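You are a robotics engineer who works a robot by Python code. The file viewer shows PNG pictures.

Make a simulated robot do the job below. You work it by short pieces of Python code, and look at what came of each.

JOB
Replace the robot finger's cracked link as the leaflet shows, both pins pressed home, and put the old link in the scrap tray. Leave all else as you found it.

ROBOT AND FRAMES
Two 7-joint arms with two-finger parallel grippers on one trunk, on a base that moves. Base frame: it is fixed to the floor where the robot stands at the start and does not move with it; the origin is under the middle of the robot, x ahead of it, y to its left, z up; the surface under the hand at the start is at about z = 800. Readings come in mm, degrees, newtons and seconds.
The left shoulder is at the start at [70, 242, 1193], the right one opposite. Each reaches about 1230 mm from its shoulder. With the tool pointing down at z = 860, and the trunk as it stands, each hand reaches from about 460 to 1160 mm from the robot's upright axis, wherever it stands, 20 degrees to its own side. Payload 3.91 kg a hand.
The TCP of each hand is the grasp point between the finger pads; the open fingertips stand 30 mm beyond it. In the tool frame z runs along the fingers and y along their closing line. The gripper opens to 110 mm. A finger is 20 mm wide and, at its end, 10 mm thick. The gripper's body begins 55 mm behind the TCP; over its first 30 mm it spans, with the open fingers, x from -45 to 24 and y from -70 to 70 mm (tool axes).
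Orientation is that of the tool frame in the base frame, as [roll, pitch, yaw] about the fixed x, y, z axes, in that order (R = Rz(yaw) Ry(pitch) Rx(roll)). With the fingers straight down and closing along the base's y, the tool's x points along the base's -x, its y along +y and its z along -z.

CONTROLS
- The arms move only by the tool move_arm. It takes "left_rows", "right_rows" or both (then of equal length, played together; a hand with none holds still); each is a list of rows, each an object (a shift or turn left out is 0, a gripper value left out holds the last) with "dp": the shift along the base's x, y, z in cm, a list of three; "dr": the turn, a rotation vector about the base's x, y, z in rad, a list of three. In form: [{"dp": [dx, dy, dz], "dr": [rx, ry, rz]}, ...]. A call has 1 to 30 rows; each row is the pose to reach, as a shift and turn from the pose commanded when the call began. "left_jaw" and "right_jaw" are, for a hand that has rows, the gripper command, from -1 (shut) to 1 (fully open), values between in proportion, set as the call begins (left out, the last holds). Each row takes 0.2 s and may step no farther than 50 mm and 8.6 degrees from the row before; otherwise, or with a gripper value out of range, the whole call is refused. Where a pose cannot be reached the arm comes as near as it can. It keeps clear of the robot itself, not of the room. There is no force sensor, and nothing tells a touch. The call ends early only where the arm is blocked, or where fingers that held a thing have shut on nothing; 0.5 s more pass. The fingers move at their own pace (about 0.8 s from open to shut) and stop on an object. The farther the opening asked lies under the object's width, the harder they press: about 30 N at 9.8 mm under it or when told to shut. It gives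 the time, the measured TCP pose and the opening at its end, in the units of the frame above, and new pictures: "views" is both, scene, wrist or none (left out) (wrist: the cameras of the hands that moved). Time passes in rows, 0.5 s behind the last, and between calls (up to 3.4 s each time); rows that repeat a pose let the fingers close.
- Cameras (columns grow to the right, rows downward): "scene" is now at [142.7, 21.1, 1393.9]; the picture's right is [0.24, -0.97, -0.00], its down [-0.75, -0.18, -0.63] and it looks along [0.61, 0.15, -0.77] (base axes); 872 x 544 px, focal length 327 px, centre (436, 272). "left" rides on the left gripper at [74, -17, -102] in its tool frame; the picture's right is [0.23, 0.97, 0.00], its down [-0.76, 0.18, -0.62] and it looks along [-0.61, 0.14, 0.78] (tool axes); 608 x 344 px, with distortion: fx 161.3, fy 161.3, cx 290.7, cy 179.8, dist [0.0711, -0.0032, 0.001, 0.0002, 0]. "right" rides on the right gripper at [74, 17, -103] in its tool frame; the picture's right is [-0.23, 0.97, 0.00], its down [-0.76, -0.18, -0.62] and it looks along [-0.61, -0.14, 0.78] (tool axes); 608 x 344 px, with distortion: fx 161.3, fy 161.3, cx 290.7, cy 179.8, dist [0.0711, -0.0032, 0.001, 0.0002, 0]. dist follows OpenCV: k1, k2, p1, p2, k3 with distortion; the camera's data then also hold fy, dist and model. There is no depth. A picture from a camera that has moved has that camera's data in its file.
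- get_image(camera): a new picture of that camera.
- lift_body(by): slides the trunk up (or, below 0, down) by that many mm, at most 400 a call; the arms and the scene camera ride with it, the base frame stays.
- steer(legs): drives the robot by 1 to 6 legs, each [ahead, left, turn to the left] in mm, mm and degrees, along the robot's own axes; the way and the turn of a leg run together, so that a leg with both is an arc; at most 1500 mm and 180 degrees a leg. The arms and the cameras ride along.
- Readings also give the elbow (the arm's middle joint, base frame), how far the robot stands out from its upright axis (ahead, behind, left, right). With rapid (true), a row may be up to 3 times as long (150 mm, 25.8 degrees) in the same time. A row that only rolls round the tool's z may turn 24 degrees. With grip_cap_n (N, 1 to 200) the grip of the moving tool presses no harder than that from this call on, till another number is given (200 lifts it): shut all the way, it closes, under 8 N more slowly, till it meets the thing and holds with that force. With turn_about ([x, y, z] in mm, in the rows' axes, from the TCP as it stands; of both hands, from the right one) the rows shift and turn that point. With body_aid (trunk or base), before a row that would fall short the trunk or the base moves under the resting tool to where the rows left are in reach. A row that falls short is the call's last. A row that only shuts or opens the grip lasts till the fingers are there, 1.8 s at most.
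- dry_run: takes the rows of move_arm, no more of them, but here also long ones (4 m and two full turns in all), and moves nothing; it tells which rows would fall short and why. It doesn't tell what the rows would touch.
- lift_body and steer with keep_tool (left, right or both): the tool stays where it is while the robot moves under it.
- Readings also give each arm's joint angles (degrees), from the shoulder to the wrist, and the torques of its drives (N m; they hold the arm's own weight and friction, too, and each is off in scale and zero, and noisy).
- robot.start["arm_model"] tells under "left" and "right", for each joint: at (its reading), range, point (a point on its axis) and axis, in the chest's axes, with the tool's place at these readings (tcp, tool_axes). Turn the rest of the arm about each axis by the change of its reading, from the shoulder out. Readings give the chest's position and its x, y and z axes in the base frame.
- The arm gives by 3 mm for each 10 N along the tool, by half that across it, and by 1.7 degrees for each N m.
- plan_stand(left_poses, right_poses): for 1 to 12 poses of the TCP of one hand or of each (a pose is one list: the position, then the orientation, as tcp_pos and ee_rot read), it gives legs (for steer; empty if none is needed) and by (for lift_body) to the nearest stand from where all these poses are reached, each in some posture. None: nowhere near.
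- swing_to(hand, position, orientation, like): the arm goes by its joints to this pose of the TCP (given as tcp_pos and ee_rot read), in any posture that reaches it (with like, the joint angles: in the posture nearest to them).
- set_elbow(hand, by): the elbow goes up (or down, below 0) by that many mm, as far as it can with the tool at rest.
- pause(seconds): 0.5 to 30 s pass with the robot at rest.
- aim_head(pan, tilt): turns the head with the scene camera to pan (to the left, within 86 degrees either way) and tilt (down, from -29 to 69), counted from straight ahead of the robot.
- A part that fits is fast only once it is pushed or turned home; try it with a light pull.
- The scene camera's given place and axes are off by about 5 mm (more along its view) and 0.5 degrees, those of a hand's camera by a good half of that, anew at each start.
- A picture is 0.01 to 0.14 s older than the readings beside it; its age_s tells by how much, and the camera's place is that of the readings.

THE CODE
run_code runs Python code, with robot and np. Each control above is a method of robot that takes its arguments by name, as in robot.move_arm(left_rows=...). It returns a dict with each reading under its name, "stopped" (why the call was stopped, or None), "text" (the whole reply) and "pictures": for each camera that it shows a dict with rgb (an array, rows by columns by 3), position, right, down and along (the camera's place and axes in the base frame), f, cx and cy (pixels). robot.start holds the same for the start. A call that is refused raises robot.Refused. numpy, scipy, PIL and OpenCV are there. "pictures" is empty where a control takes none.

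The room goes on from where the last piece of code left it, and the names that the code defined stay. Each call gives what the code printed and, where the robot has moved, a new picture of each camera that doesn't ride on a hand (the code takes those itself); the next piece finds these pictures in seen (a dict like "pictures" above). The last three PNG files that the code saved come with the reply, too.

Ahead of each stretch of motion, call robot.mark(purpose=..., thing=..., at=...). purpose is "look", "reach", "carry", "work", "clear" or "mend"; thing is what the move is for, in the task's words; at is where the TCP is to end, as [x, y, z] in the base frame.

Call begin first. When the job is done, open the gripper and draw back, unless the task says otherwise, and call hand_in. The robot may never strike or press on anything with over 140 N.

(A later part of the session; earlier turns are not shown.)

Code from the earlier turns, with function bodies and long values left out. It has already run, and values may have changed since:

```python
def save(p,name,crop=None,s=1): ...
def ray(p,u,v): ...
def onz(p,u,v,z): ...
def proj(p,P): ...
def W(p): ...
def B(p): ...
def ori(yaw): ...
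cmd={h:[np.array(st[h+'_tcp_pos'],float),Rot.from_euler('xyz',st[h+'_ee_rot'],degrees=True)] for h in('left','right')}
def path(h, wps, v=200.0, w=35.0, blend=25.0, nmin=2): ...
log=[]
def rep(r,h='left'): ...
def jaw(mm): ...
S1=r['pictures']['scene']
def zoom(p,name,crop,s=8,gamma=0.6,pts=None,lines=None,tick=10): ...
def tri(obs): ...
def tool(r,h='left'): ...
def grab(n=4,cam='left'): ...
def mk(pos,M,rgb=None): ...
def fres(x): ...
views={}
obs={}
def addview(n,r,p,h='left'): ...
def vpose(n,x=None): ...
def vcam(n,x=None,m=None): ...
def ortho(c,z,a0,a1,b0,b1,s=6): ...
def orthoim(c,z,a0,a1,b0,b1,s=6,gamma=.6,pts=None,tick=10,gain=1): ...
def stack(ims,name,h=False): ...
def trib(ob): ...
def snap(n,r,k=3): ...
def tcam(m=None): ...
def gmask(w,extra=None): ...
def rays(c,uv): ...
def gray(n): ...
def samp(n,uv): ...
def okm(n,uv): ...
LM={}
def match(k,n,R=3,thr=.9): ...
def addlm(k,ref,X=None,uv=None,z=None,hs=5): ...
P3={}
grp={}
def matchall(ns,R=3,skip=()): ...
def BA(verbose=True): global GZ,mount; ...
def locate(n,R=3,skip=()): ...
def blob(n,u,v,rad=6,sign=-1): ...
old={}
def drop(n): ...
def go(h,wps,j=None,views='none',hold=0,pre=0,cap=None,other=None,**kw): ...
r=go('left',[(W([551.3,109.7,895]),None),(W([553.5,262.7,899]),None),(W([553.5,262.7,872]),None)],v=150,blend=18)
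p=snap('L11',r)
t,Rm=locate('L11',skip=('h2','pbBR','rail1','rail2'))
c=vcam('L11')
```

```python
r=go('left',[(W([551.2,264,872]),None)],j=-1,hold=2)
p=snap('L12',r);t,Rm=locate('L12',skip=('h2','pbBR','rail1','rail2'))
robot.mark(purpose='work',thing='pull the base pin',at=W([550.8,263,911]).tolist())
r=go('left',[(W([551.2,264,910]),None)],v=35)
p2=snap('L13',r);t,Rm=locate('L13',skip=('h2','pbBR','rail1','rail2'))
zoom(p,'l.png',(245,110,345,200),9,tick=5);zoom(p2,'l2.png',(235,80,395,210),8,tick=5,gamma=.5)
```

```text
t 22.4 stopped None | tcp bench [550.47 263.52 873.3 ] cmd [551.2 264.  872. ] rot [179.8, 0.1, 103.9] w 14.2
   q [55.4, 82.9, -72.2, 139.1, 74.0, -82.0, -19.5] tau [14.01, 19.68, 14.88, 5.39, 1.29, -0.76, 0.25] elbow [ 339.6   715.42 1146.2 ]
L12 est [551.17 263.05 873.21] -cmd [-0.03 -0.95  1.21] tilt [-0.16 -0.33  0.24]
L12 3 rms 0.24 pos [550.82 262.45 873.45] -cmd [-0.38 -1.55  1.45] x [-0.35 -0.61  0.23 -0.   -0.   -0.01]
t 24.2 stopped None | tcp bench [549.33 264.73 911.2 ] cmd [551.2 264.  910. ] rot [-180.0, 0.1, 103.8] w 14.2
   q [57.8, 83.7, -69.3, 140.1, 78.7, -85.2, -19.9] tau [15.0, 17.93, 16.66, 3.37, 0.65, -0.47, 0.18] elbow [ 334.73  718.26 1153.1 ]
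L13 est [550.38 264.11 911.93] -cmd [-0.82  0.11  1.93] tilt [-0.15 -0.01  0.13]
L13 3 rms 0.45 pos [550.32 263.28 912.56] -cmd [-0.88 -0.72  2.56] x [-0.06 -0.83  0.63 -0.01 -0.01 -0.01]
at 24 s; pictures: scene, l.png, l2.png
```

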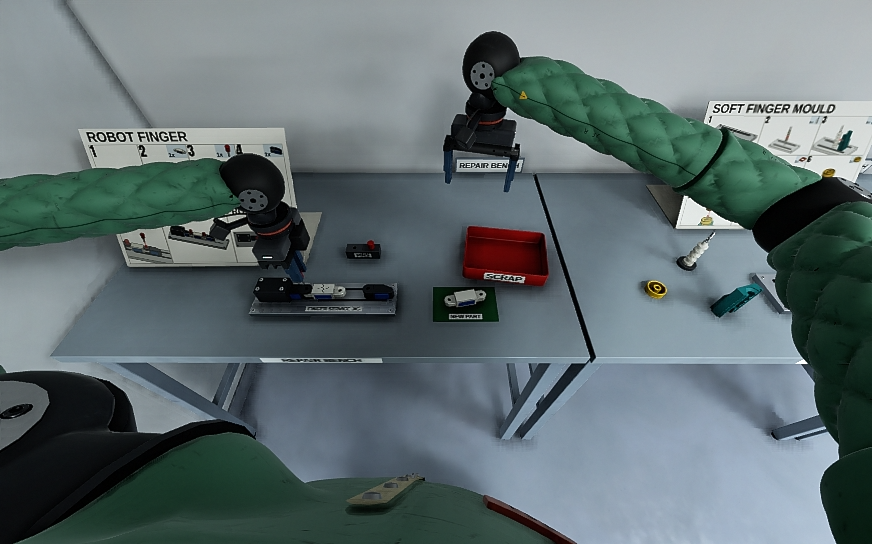

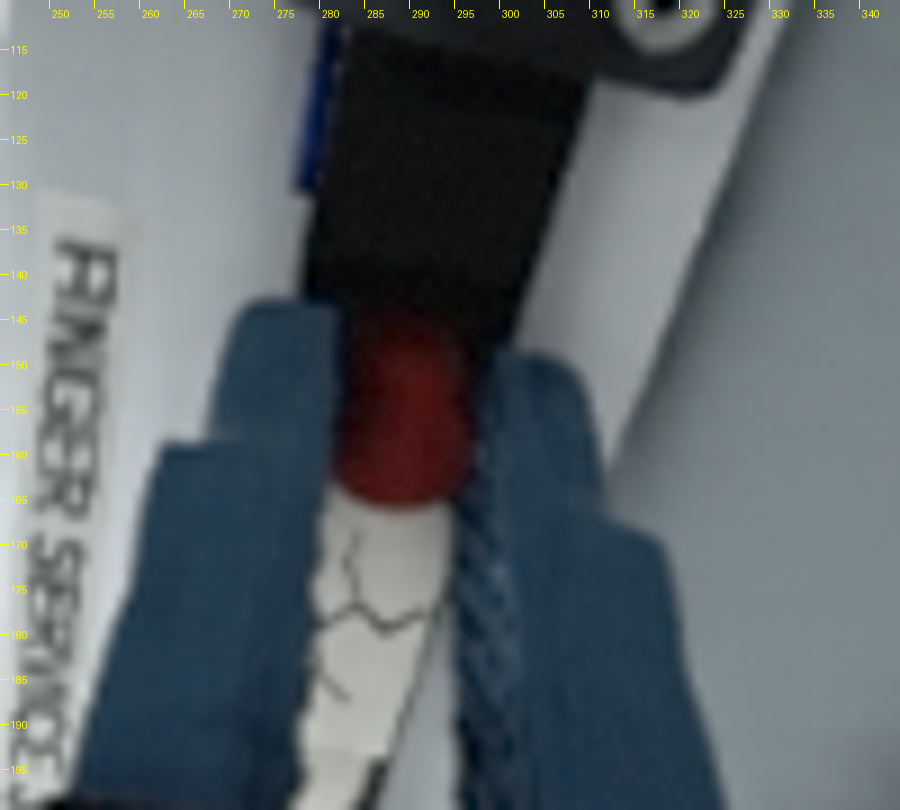

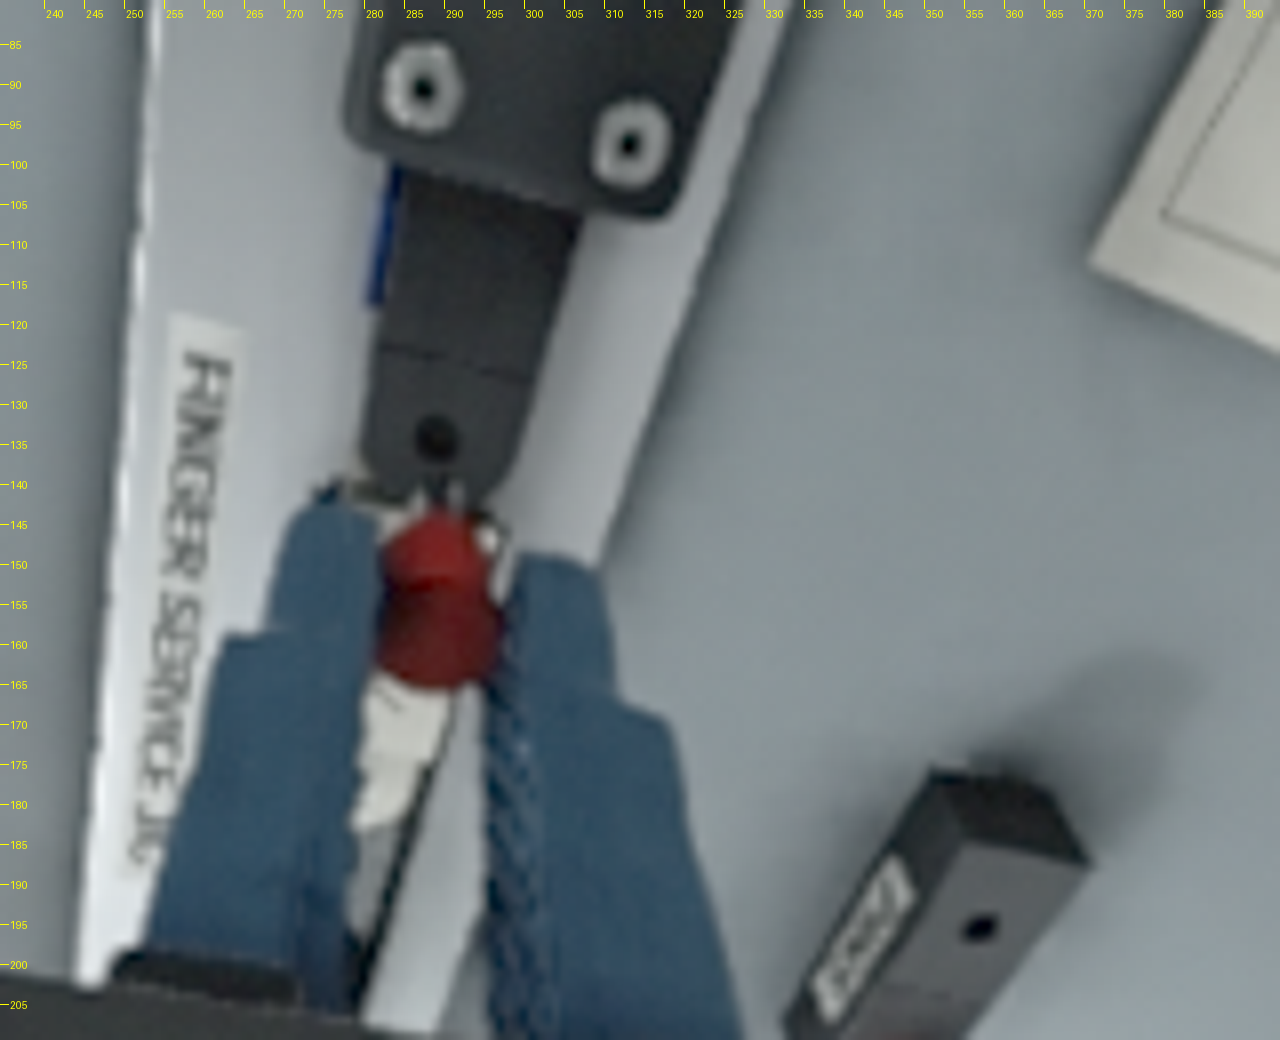

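```python
robot.mark(purpose='carry',thing='base pin to the pin block',at=W([681,183,864]).tolist())
r=go('left',[(W([655,199,910]),None),(W([682.6,183.6,892]),None)],v=140)
p=snap('L14',r);views['L14']['skip']=('h1','h2','pbBR','rail1','rail2','crack')
addlm('k1','L13',uv=blob('L13',287.4,90.4,2.2),z=853,hs=5);grp['k1']='kn'
addlm('k2','L13',uv=blob('L13',313.2,97.4,2.2),z=853,hs=5);grp['k2']='kn'
addlm('bh','L13',uv=blob('L13',289,134.3,3.6),z=835.6,hs=5.5);grp['bh']='lk'
addlm('lab','L4',X=[514,263,812],hs=7);grp['lab']='pl'
for k in ('screw','screw2'):
    LM.pop(k);P3.pop(k);grp.pop(k,None)
    for n in obs: obs[n].pop(k,None)
for n in views:
    if n not in('L13','L14'): views[n]['skip']=tuple(views[n].get('skip',()))+('bh',)
views['L6']['skip']+=('rail1','rail2');obs['L6'].pop('rail1');obs['L6'].pop('rail2')
man={'L6':{'h2':blob('L6',289.4,137.2,4.5)}}
def refit(it=2):
    for i in range(it):
        matchall(views)
        for n in man: obs[n].update(man[n])
        BA(i==it-1)
refit()
for k in P3:print(k,P3[k],[n for n in obs if k in obs[n]])
t,Rm=vpose('L14');c=vcam('L14');print('tip',t+Rm@[1.3,0.3,60])
zoom(p,'l.png',(60,0,420,210),4,pts=proj(c,list(P3.values())),tick=20)
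zoom(p,'l2.png',(245,85,345,185),10,tick=5,pts=proj(c,[P3['h1'],t+Rm@[1.3,0.3,60],t+Rm@[1.3,0.3,21.5]]),gamma=.5)
```

```text
t 26.1 stopped None | tcp bench [680.46 184.08 894.9 ] cmd [682.6 183.6 892. ] rot [179.9, 0.1, 104.0] w 14.2
   q [62.4, 66.9, -70.3, 124.0, 77.5, -90.8, -21.0] tau [27.05, 13.88, 19.04, 3.68, 0.51, -0.43, 0.16] elbow [ 456.17  636.26 1092.6 ]
L14 est [681.18 183.52 894.89] -cmd [-1.42 -0.08  2.89] tilt [-0.14 -0.12  0.28]
mount [ 0.31  0.83  0.37 -0.4  -0.13 -0.26  9.44  0.95] {'kn': np.float64(853.08), 'lk': np.float64(835.81), 'pb': np.float64(825.58), 'pl': np.float64(811.35), 'tb': np.float64(801.85)}
L1 13 rms 0.11 pos [ 554.6   169.37 1002.06] -cmd [-1.4  -0.63  2.06] x [ 0.21 -0.    0.72 -0.01 -0.01 -0.02]
L2 14 rms 0.09 pos [546.7  195.19 916.41] -cmd [-2.3   0.19  1.41] x [ 0.2   0.28  0.46  0.04 -0.01 -0.02]
L3 11 rms 0.07 pos [551.04 195.26 873.89] -cmd [-2.46 -0.24  0.89] x [ 0.23  0.94 -0.28  0.03  0.    0.04]
L4 14 rms 0.07 pos [551.17 195.13 874.26] -cmd [-2.33 -0.37  3.26] x [ 0.25  0.93 -0.27  0.   -0.01  0.08]
L5 12 rms 0.08 pos [550.76 194.98 913.23] -cmd [-2.74 -0.52  2.23] x [-0.76 -0.28 -0.37  0.01  0.03  0.02]
L6 3 rms 1.53 pos [681.08 144.02 893.97] -cmd [-1.32 -1.38  0.97] x [ 0.24 -0.8  -1.12 -0.07  0.02  0.07]
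L8 12 rms 0.07 pos [551.1  171.55 875.02] -cmd [-0.9  -0.15  1.02] x [-0.27 -0.38  0.03 -0.    0.01  0.02]
L9 7 rms 0.23 pos [549.88 170.43 852.43] -cmd [-1.42  0.73  1.43] x [ 0.14  0.58 -0.69  0.01  0.02  0.08]
L10 2 rms 0.12 pos [551.27 109.26 851.98] -cmd [-0.03 -0.44  0.98] x [ 0.83  0.03 -0.29 -0.01 -0.01 -0.02]
L11 3 rms 0.03 pos [553.19 261.93 873.77] -cmd [-0.31 -0.77  1.77] x [ 0.14 -0.6   0.68 -0.02 -0.03 -0.02]
L12 5 rms 0.14 pos [551.06 262.82 873.39] -cmd [-0.14 -1.18  1.39] x [-0.11 -0.24  0.18 -0.01 -0.   -0.02]
L13 6 rms 0.28 pos [550.17 263.74 912.66] -cmd [-1.03 -0.26  2.66] x [-0.21 -0.37  0.74 -0.02 -0.01  0.  ]
L14 3 rms 1.39 pos [680.28 183.43 895.1 ] -cmd [-2.32 -0.17  3.1 ] x [-0.9  -0.09  0.21  0.03 -0.04 -0.21]
h1 [681.78 184.31 825.87] ['L1', 'L2', 'L3', 'L4', 'L5', 'L6', 'L8', 'L9', 'L10', 'L12', 'L13']
h2 [681.94 144.07 825.7 ] ['L1', 'L2', 'L3', 'L4', 'L5', 'L6']
rail1 [536.68  94.43 814.46] ['L1', 'L2', 'L8']
rail2 [566.58  93.75 814.01] ['L1', 'L2', 'L8']
pbFL [667.7  205.03 801.85] ['L1', 'L2', 'L3', 'L4', 'L5', 'L6', 'L8', 'L9', 'L10', 'L12', 'L13', 'L14']
pbBL [695.12 204.62 825.15] ['L1', 'L2', 'L3', 'L4', 'L5', 'L8', 'L9', 'L11', 'L12', 'L13', 'L14']
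pbBR [694.86 124.6  825.61] ['L1', 'L2', 'L3', 'L4', 'L5']
crack [549.19 226.38 835.81] ['L1', 'L2', 'L5', 'L8', 'L11']
t0 [514.04 256.66 811.36] ['L1', 'L2', 'L3', 'L4', 'L5', 'L8']
t1 [514.12 242.54 811.36] ['L2', 'L3', 'L4', 'L5', 'L8', 'L9']
t2 [514.18 228.41 811.32] ['L3', 'L4', 'L8', 'L9']
t3 [514.2  214.34 811.32] ['L1', 'L2', 'L3', 'L4', 'L5', 'L8', 'L9', 'L14']
t4 [514.31 200.41 811.39] ['L1', 'L2', 'L3', 'L4', 'L5', 'L8']
t5 [514.39 186.13 811.35] ['L1', 'L2', 'L4', 'L5', 'L8', 'L9']
t6 [514.37 172.06 811.35] ['L4']
t7 [514.42 157.95 811.35] ['L4']
k1 [538.59 309.11 853.09] ['L12', 'L13']
k2 [562.27 309.33 853.06] ['L11', 'L12', 'L13']
bh [550.62 263.63 835.81] ['L13']
lab [514.17 263.07 811.33] ['L1', 'L2', 'L3', 'L4', 'L5']
tip [680.75 184.62 835.1 ]
at 26 s; pictures: scene, l.png, l2.png
```

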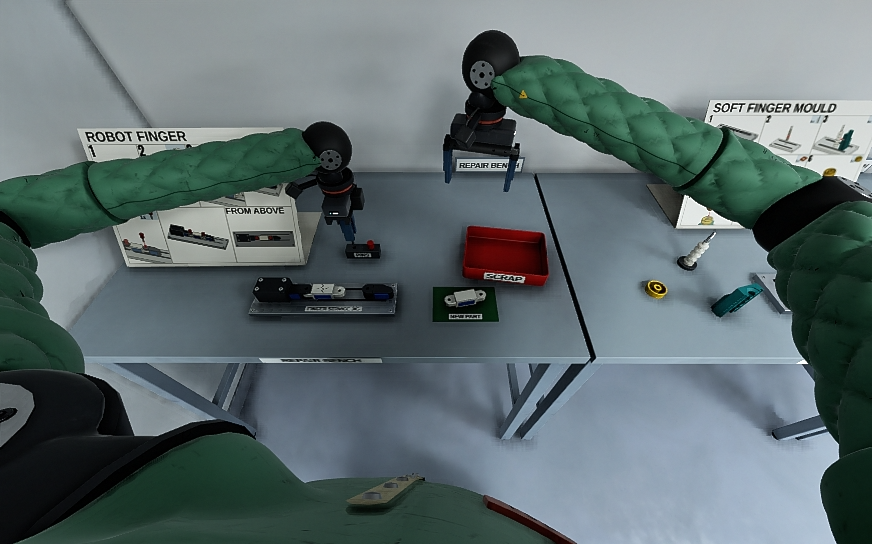

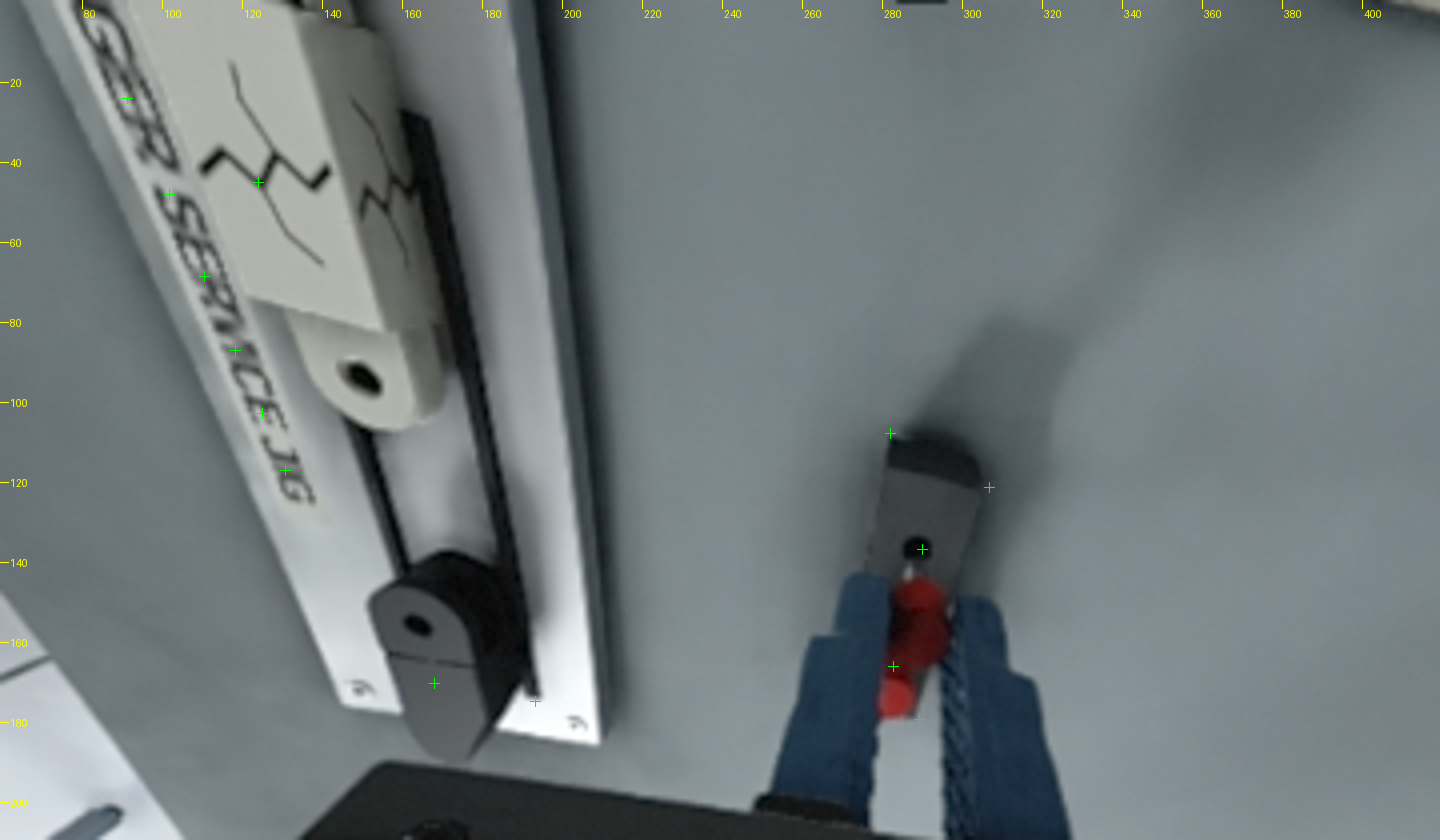

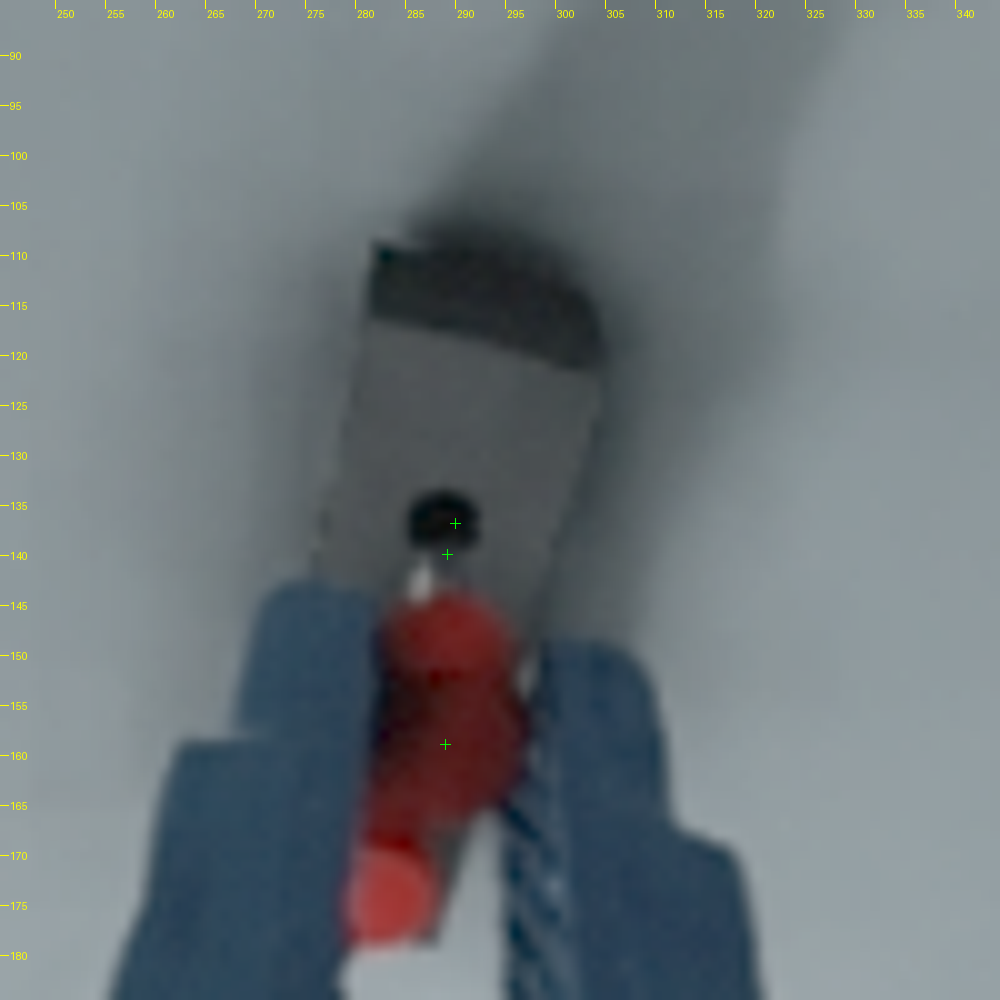

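```python
for k in ('pbFL','pbBL','pbBR'):
    LM.pop(k);P3.pop(k);grp.pop(k,None)
    for n in obs: obs[n].pop(k,None)
man['L14']={'h1':(288.8,136.9)};views['L14']['skip']=('h1','h2','rail1','rail2')
refit()
t,Rm=vpose('L14');tip=t+Rm@[1.3,0.2,60];print('tip',tip,'hole',P3['h1'],P3['h2'],P3['bh'])
d=(P3['h1']-tip)[:2];print(d)
if np.abs(d).max()<1.5:
    x=np.array([682.6,183.6])+d
    r=go('left',[(W([*x,885]),None),(W([*x,862]),None)],v=35,blend=3)
    p=snap('L15',r);t,Rm=vpose('L15');c=vcam('L15')
    zoom(p,'l.png',(245,85,345,185),10,tick=5,gamma=.5);drop('L15')
```

```text
mount [ 0.67  1.58  0.37 -0.13 -0.26 -0.17  9.44  0.95] {'kn': np.float64(852.57), 'lk': np.float64(835.69), 'pb': np.float64(825.74), 'pl': np.float64(811.36)}
L1 10 rms 0.06 pos [ 555.01  169.43 1001.93] -cmd [-0.99 -0.57  1.93] x [ 0.62  0.05  0.59 -0.01 -0.02 -0.03]
L2 11 rms 0.08 pos [546.84 195.12 916.22] -cmd [-2.16  0.12  1.22] x [ 0.34  0.21  0.27  0.01 -0.   -0.  ]
L3 8 rms 0.04 pos [550.93 195.02 873.78] -cmd [-2.57 -0.48  0.78] x [ 0.13  0.69 -0.39  0.02 -0.01 -0.01]
L4 11 rms 0.05 pos [551.08 194.87 874.09] -cmd [-2.42 -0.63  3.09] x [ 0.17  0.67 -0.44  0.   -0.01  0.05]
L5 9 rms 0.05 pos [550.86 194.83 912.98] -cmd [-2.64 -0.67  1.98] x [-0.66 -0.43 -0.62 -0.01  0.03 -0.01]
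L6 2 rms 0.01 pos [680.5  144.57 895.16] -cmd [-1.9  -0.83  2.16] x [-0.34 -0.25  0.06 -0.    0.01 -0.  ]
L8 10 rms 0.03 pos [550.98 171.33 874.9 ] -cmd [-1.02 -0.37  0.9 ] x [-0.39 -0.6  -0.09 -0.02  0.01 -0.01]
L9 5 rms 0.03 pos [549.64 170.13 852.33] -cmd [-1.66  0.43  1.33] x [-0.1   0.29 -0.79  0.    0.01  0.05]
L10 1 rms 0.00 pos [550.52 109.29 852.37] -cmd [-0.78 -0.41  1.37] x [ 0.08  0.07  0.09  0.   -0.    0.  ]
L11 2 rms 0.03 pos [553.22 261.98 873.71] -cmd [-0.28 -0.72  1.71] x [ 0.18 -0.55  0.62 -0.01  0.   -0.01]
L12 2 rms 0.07 pos [551.12 262.85 873.18] -cmd [-0.08 -1.15  1.18] x [-0.05 -0.2  -0.03 -0.   -0.   -0.02]
L13 4 rms 0.07 pos [550.43 263.87 912.55] -cmd [-0.77 -0.13  2.55] x [ 0.05 -0.25  0.63 -0.02 -0.02  0.03]
L14 3 rms 0.04 pos [681.15 183.82 894.98] -cmd [-1.45  0.22  2.98] x [-0.03  0.3   0.09  0.02  0.01 -0.03]
tip [681.47 185.   834.98] hole [681.12 184.15 825.74] [681.24 143.98 825.73] [550.7  263.64 835.69]
[-0.35 -0.84]
t 27.5 stopped None | tcp bench [681.25 181.83 863.2 ] cmd [682.25 182.76 862.  ] rot [-179.9, 0.3, 103.8] w 14.2
   q [61.3, 66.4, -72.6, 123.0, 75.2, -88.2, -21.1] tau [26.11, 14.0, 18.95, 4.11, 0.49, -0.44, 0.17] elbow [ 458.1   637.44 1082.8 ]
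L15 est [681.11 181.81 863.86] -cmd [-1.14 -0.95  1.86] tilt [-0.19  0.02  0.12]
at 28 s; pictures: scene, l.png
```

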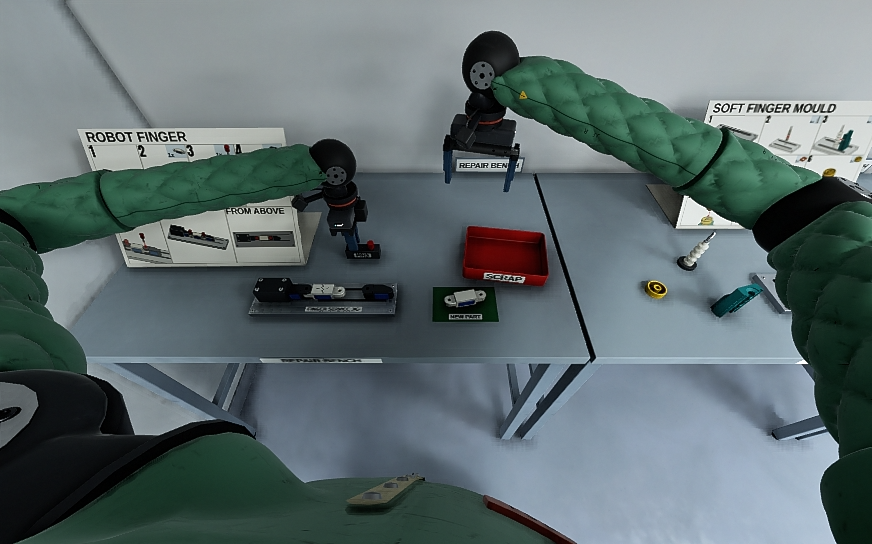

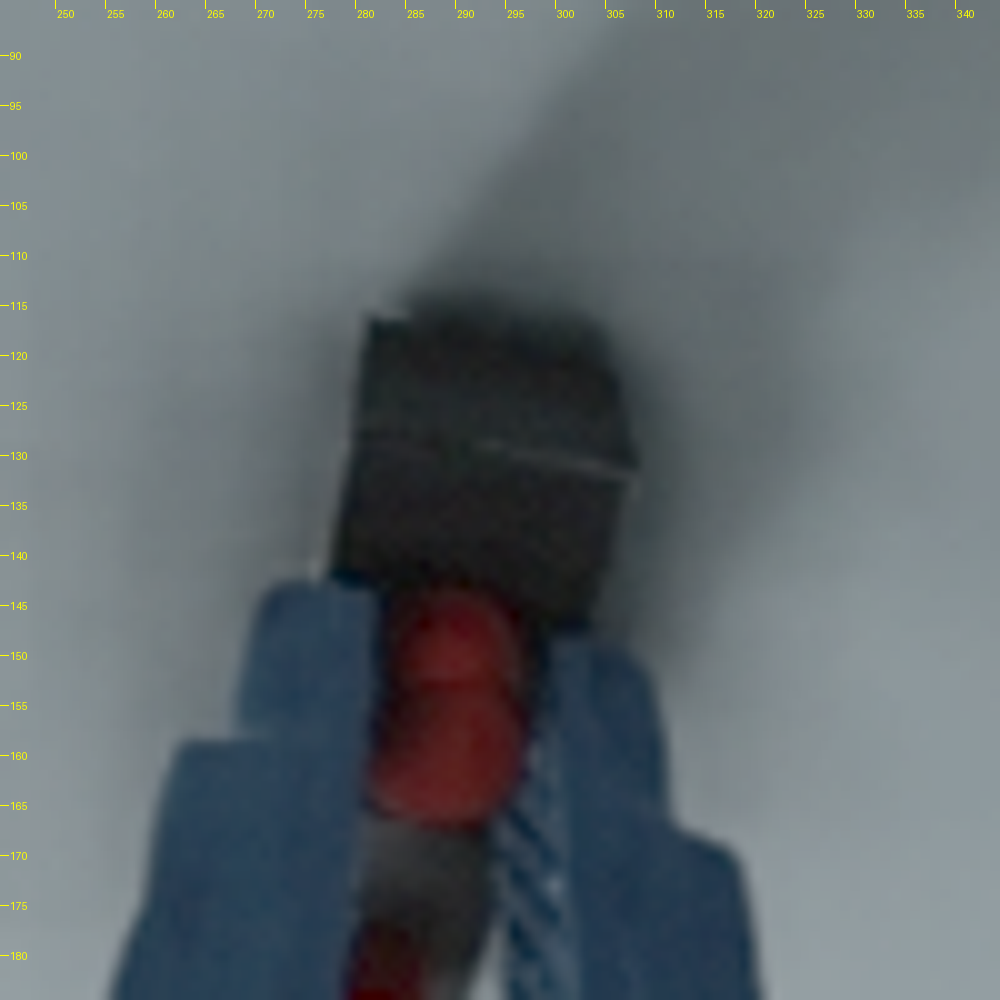

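```python
robot.mark(purpose='clear',thing='base pin',at=W([681,183,890]).tolist())
r=go('left',[],j=jaw(42),pre=1)
robot.mark(purpose='reach',thing='cracked link',at=W([549.8,228.7,852]).tolist())
x=B(cmd['left'][0])
r=go('left',[(W([x[0],x[1],893]),None),(W([551,229,890]),None),(W([551,229,851]),None)],v=140,blend=18)
p=snap('L16',r);t,Rm=locate('L16',skip=('h1','h2','rail1','rail2'));c=vcam('L16')
stack([orthoim(c,835.7,515,590,130,290,8,pts=[t[:2]],gamma=.5)],'o.png')
zoom(robot.get_image(camera='scene')['pictures']['scene'],'s.png',(420,215,560,330),9)
# check the way to the tray with the right arm making room
rl,_,_=path('left',[(W([551,200,851]),None),(W([551,200,910]),None),(W([660,-178,910]),None),(W([660,-178,845]),None),(W([660,-178,910]),None),(W([541,-71,900]),ori(13.7-90+14)),(W([541,-71,841]),None)],v=200)
rr,_,_=path('right',[(W([650,-410,1030]),None)],v=240)
print(len(rl),len(rr));print(robot.dry_run(left_rows=rl,right_rows=rr+[rr[-1]]*(len(rl)-len(rr)))['text'])
```

```text
t 28.3 stopped None | tcp bench [682.08 181.01 862.4 ] cmd [682.25 182.76 862.  ] rot [-179.9, 0.3, 103.8] w 42.1
   q [61.2, 66.4, -72.6, 123.0, 75.2, -88.1, -21.1] tau [27.46, 14.95, 19.36, 3.75, 0.64, -0.5, 0.19] elbow [ 456.09  633.81 1084.5 ]
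t 30.6 stopped None | tcp bench [546.94 228.77 850.3 ] cmd [551. 229. 851.] rot [-179.8, 0.0, 103.9] w 42.1
   q [54.2, 77.8, -73.1, 138.6, 71.2, -83.3, -15.4] tau [17.53, 19.23, 16.59, 5.16, 0.64, -0.62, 0.18] elbow [ 372.36  696.53 1111.7 ]
L16 est [548.1  228.08 851.5 ] -cmd [-2.9  -0.92  0.5 ] tilt [-0.11  0.1   0.15]
L16 5 rms 0.13 pos [548.55 229.02 851.73] -cmd [-2.45  0.02  0.73] x [ 0.45  0.94  0.23 -0.03 -0.02  0.04]
21 8
every row is in reach
at 31 s; pictures: scene, o.png, s.png
```

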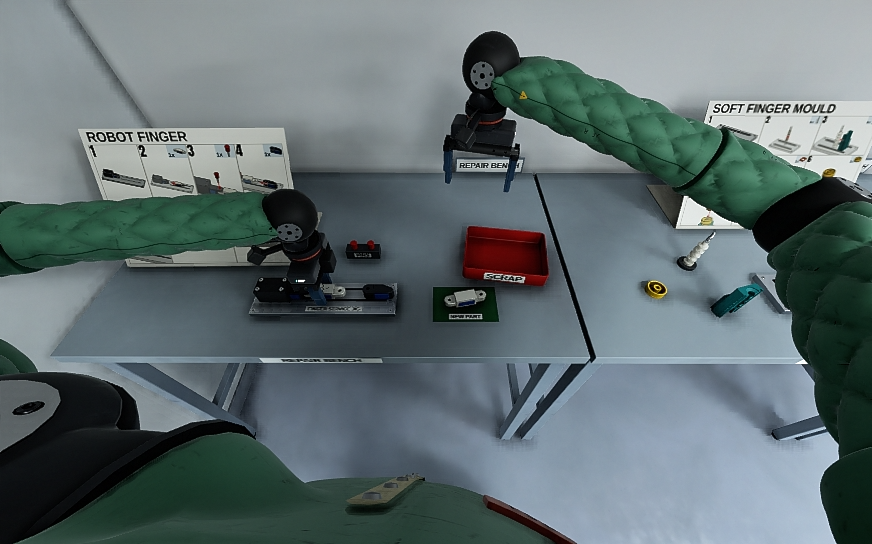

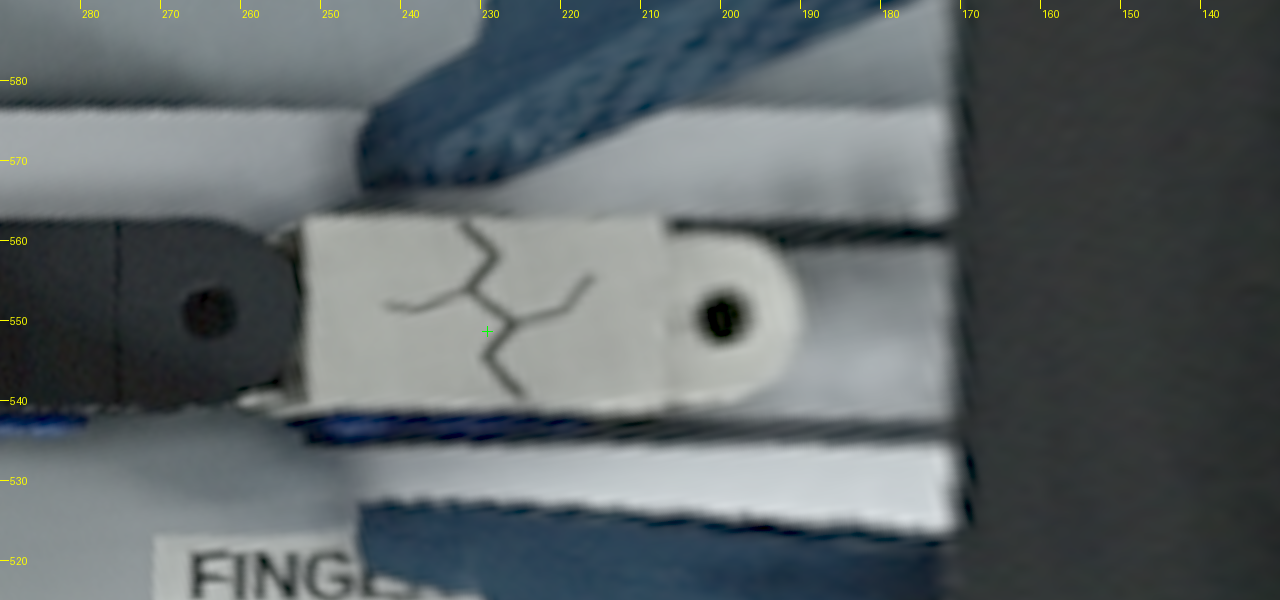

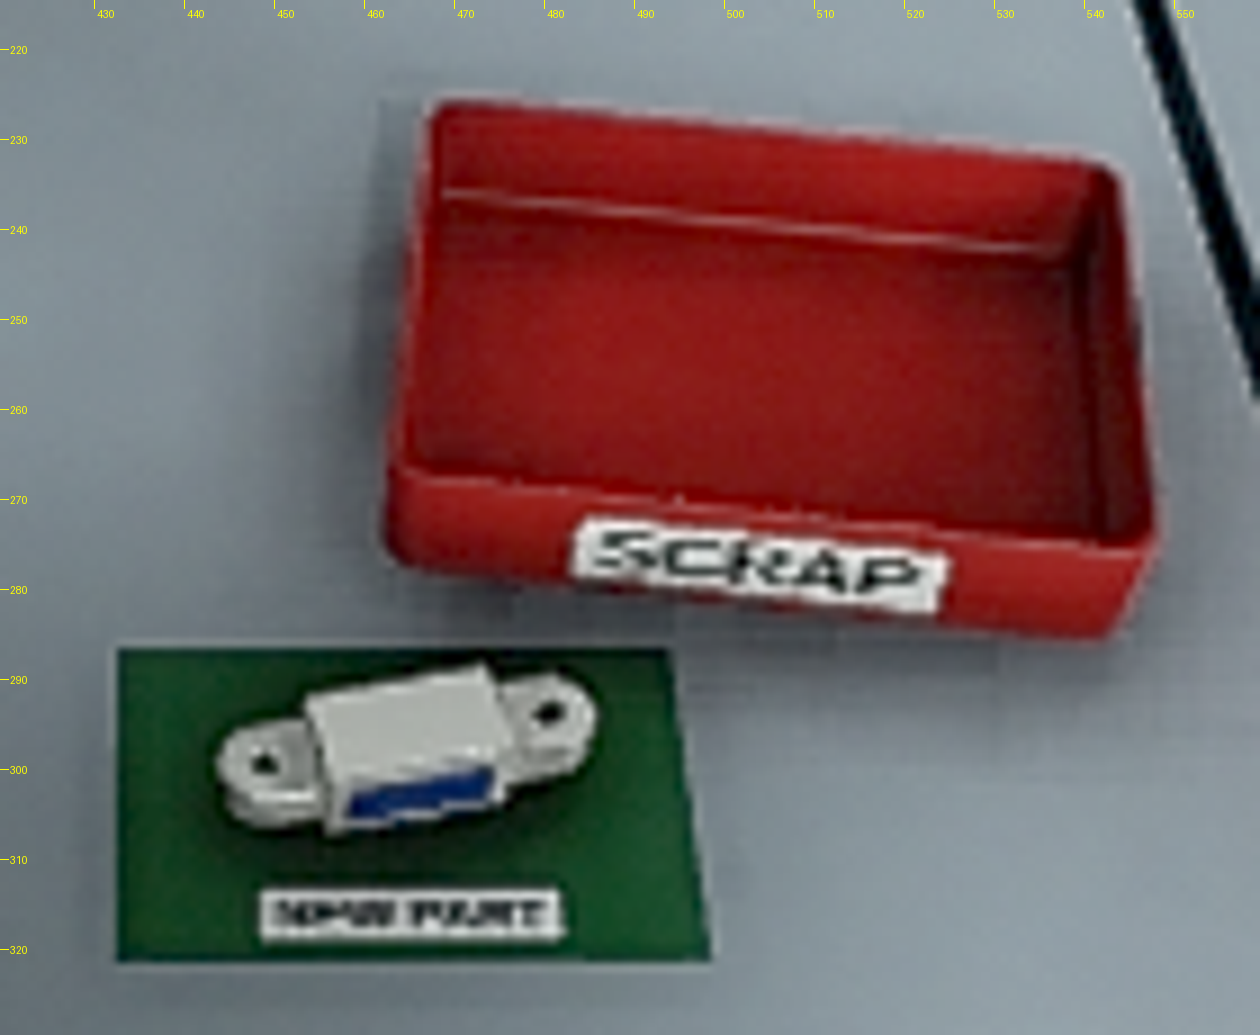

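```python
Sx=robot.get_image(camera='scene')['pictures']['scene']
print('bias',B(onz(S1,353.8,247.2,825.7))-P3['h1'],B(onz(S1,370.4,247.2,825.7))-P3['h2'],B(onz(S1,385.6,299.3,814))-P3['rail1'])
for n,(u,v,z) in dict(tFL=(462.5,267,838),tFR=(548,275,838),tBR=(544,232.5,838),tBL=(467,225.5,838),tFLb=(462.5,278,800),tFRb=(543.5,286,800),nh1=(448.9,299.4,818),nh2=(480.6,293.7,818)).items(): print(n,B(onz(Sx,u,v,z)))
r=go('left',[(W([552,229,851]),None)],j=-1,hold=2,cap=20)
p=snap('L17',r);views['L17']['extra']=[[x,y,z] for x in(-46,23) for y in(-15,15) for z in(15,40)];t,Rm=locate('L17',skip=('h1','h2','rail1','rail2','crack'));c=vcam('L17')
ims=[orthoim(c,835.7,515,590,130,290,8,pts=[t[:2]],gamma=.5)]
if 20<r['left_gripper_width']<28:
    robot.mark(purpose='work',thing='draw the cracked link out of the base fork',at=W([550,200,852]).tolist())
    r=go('left',[(W([551.5,200.3,851]),None)],v=40)
    p=snap('L18',r);views['L18']['extra']=[[x,y,z] for x in(-46,46) for y in(-15,15) for z in(15,40)];t,Rm=locate('L18',skip=('h1','h2','rail1','rail2','crack'));c=vcam('L18')
    ims.append(orthoim(c,835.7,515,590,130,290,8,pts=[t[:2]],gamma=.5))
stack(ims,'o.png')
```

```text
bias [ 2.77  1.59 -0.04] [ 2.68  2.   -0.03] [ 4.56  2.73 -0.78]
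tFL [611.64 -69.8  838.  ]
tFR [ 588.94 -255.46  838.  ]
tBR [ 722.32 -274.64  838.  ]
tBL [747.11 -87.96 838.  ]
tFLb [610.44 -72.16 800.  ]
tFRb [ 587.46 -255.01  800.  ]
nh1 [538.   -38.29 818.  ]
nh2 [ 552.98 -107.2   818.  ]
t 32.3 stopped None | tcp bench [549.  229.2 852.2] cmd [552. 229. 851.] rot [-180.0, 0.2, 103.9] w 25.6
   q [54.2, 77.8, -73.0, 138.5, 71.2, -83.3, -15.5] tau [17.23, 17.91, 15.98, 4.83, 0.69, -0.45, 0.14] elbow [ 372.36  696.53 1111.7 ]
L17 est [549.71 228.75 852.72] -cmd [-2.29 -0.25  1.72] tilt [-0.26 -0.05  0.21]
L17 4 rms 0.14 pos [549.86 228.9  852.91] -cmd [-2.14 -0.1   1.91] x [ 0.15  0.15  0.19 -0.03 -0.01  0.05]
t 33.6 stopped None | tcp bench [549.27 200.72 851.9 ] cmd [551.5 200.3 851. ] rot [-179.9, 0.2, 103.9] w 25.6
   q [56.8, 74.2, -75.1, 138.5, 70.9, -84.9, -12.2] tau [18.92, 17.24, 16.65, 5.42, 0.49, -0.6, 0.22] elbow [ 395.97  681.51 1104.  ]
L18 est [550.25 199.96 852.89] -cmd [-1.25 -0.34  1.89] tilt [-0.29  0.05  0.17]
L18 5 rms 0.06 pos [549.77 200.26 852.51] -cmd [-1.73 -0.04  1.51] x [-0.47  0.3  -0.38  0.    0.    0.01]
at 34 s; pictures: scene, o.png
```

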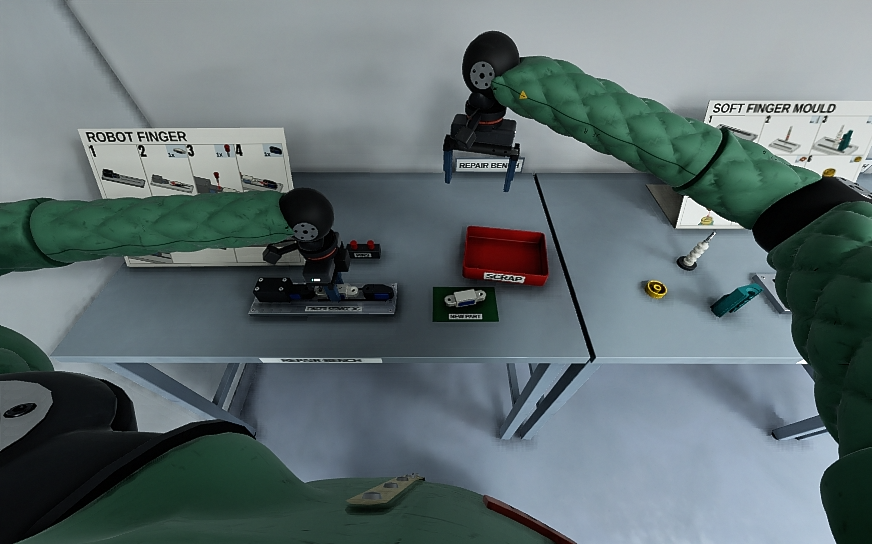

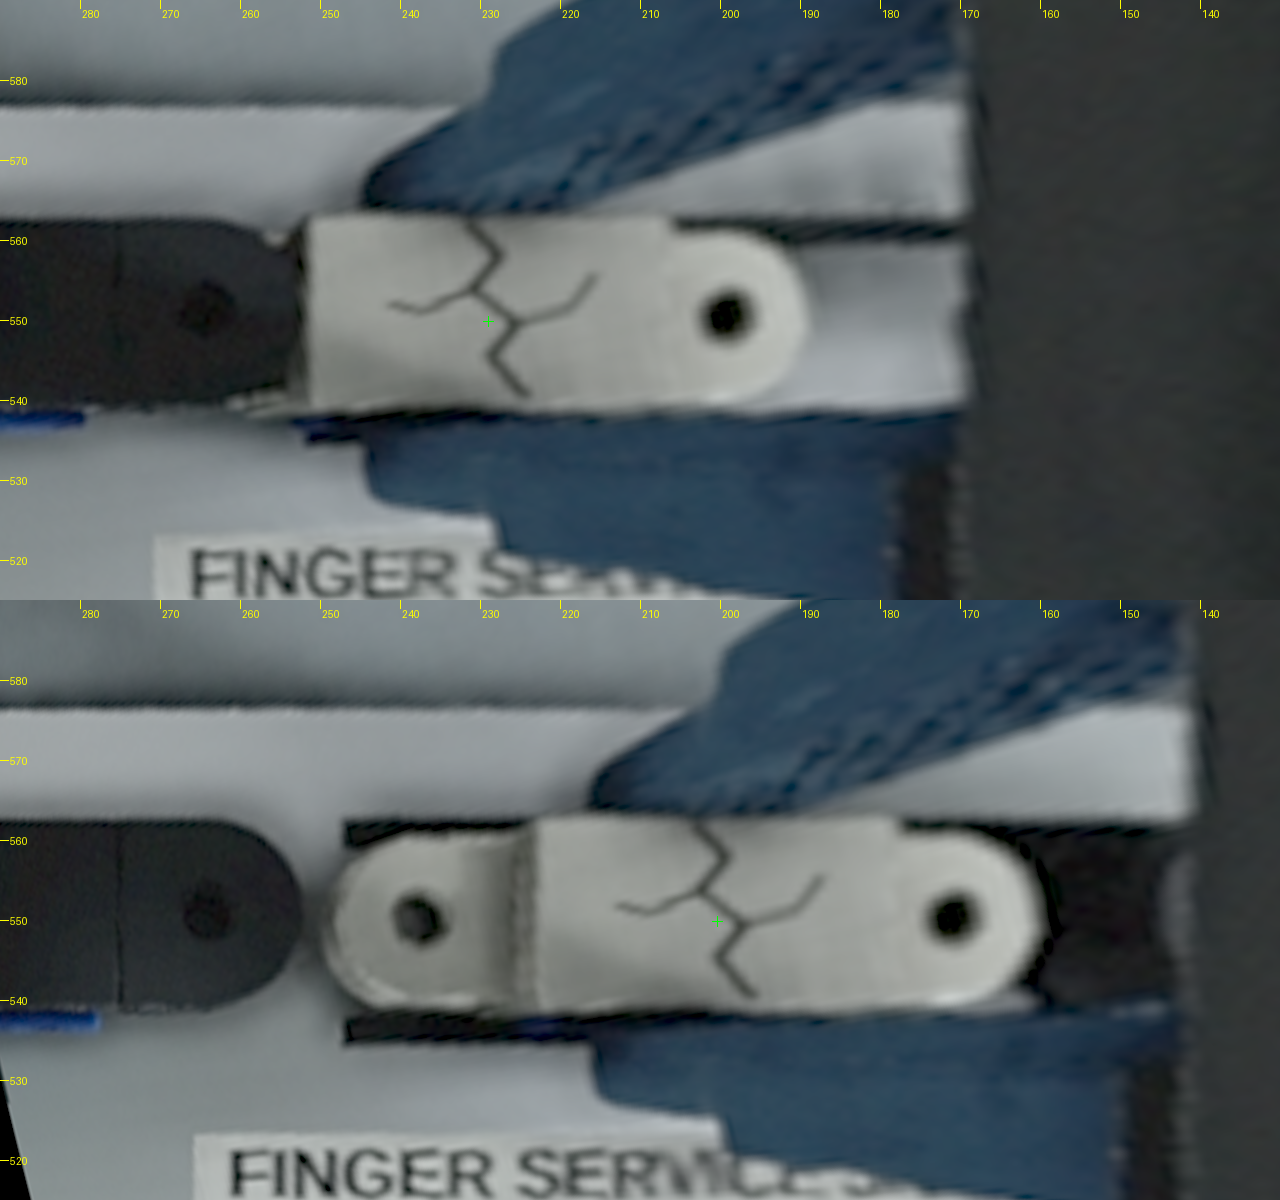

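```python
robot.mark(purpose='carry',thing='cracked link to the scrap tray',at=W([664,-170,845]).tolist())
r=go('left',[(W([551.5,200.3,908]),None),(W([665,-170,908]),None),(W([665,-170,860]),None)],v=170,blend=24,other=([(W([650,-410,1030]),None)],dict(v=210)))
p=snap('L19',r);c=vcam('L19');t,Rm=vpose('L19')
zoom(p,'l.png',(0,0,608,260),2.4,tick=20,pts=proj(c,[[608.6,-72,838],[586,-257,838],[719,-276,838],[744,-90,838],[535,-40.5,818],[550,-109.5,818]]))
```

```text
t 37.7 stopped None | tcp bench [ 661.75 -170.89  859.4 ] cmd [ 665. -170.  860.] rot [-180.0, 0.2, 103.9] w 25.6
   q [66.7, 28.6, -77.4, 108.9, 70.4, -97.0, 0.6] tau [41.12, 1.61, 19.86, 6.24, 0.64, -0.55, 0.21] elbow [ 620.32  330.9  1005.6 ]
t 37.7 stopped None | tcp bench [ 650.46 -411.46 1032.4 ] cmd [ 650. -410. 1030.] rot [-180.0, -0.1, 180.0] w 109.8
   q [79.9, 51.4, -73.0, 111.3, -93.1, 100.6, -121.4] tau [27.26, 5.47, 19.98, 2.26, -0.2, 0.29, 0.23] elbow [ 266.47 -725.45 1139.  ]
L19 est [ 661.99 -170.69  860.08] -cmd [-3.01 -0.69  0.08] tilt [-0.23 -0.04  0.17]
at 38 s; pictures: scene, l.png
```

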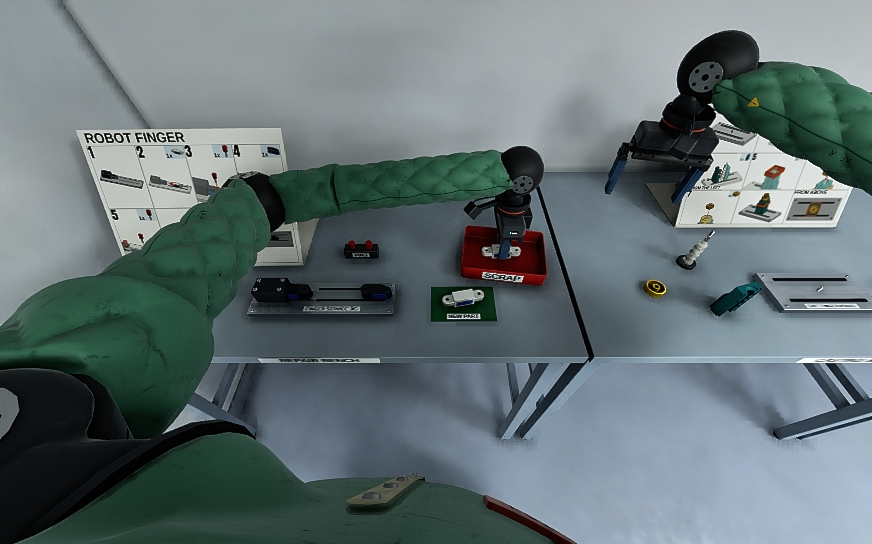

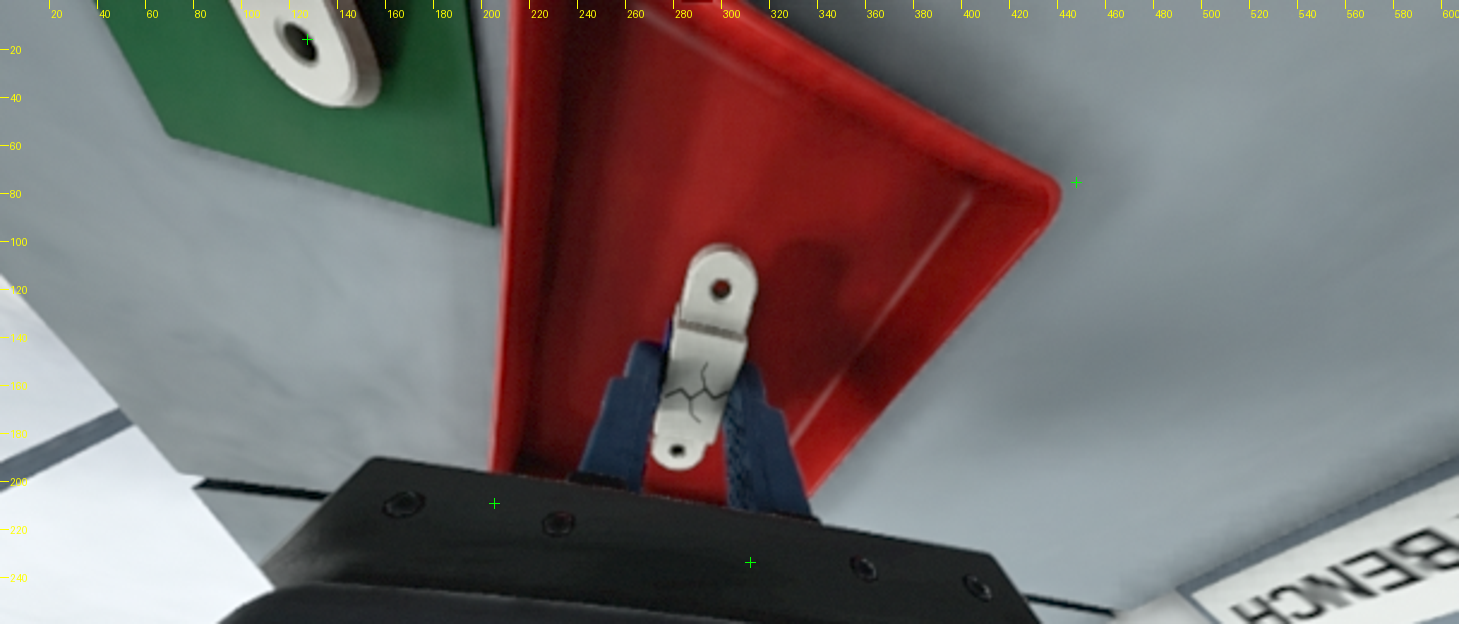

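```python
print(onz(vcam('L19'),124,17,818));drop('L19')
r=go('left',[(W([665,-170,844]),None)],v=45)
robot.mark(purpose='clear',thing='cracked link',at=W([664,-170,890]).tolist())
r=go('left',[],j=jaw(46),pre=1,cap=200)
robot.mark(purpose='reach',thing='new link',at=W([540,-76,842]).tolist())
Q1=ori(13.7-90+12.2)
r=go('left',[(W([665,-170,898]),None),(W([542.5,-76,898]),Q1),(W([542.5,-76,872]),None)],v=140,blend=16)
p=snap('L20',r);c=vcam('L20');t,Rm=vpose('L20')
stack([orthoim(c,825,500,580,-140,-10,9,pts=[t[:2]],gamma=.8)],'o.png');zoom(p,'l.png',(150,0,608,260),3,tick=20)
```

```text
[ 547.92 -110.49  818.  ]
t 38.6 stopped None | tcp bench [ 662.09 -170.77  844.5 ] cmd [ 665. -170.  844.] rot [-179.8, 0.2, 103.8] w 25.6
   q [65.8, 28.5, -77.9, 108.4, 69.4, -96.1, 0.2] tau [42.15, 2.09, 20.76, 6.15, 0.57, -0.45, 0.22] elbow [617.92 334.57 996.5 ]
t 39.4 stopped None | tcp bench [ 662.58 -170.89  844.8 ] cmd [ 665. -170.  844.] rot [-179.8, 0.1, 103.8] w 45.6
   q [65.9, 28.5, -77.9, 108.3, 69.5, -96.2, 0.1] tau [40.31, 1.57, 19.65, 4.99, 0.66, -0.5, 0.15] elbow [619.23 331.06 998.  ]
t 41.7 stopped None | tcp bench [542.06 -75.84 872.  ] cmd [542.5 -76.  872. ] rot [-179.7, -0.1, 116.0] w 45.6
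   q [62.2, 37.9, -76.3, 128.9, 70.1, -100.1, 22.5] tau [33.7, 4.47, 17.58, 5.95, 0.58, -0.51, 0.21] elbow [586.74 419.88 990.6 ]
L20 est [543.01 -75.85 872.59] -cmd [0.51 0.15 0.59] tilt [0.01 0.19 0.12]
at 42 s; pictures: scene, o.png, l.png
```

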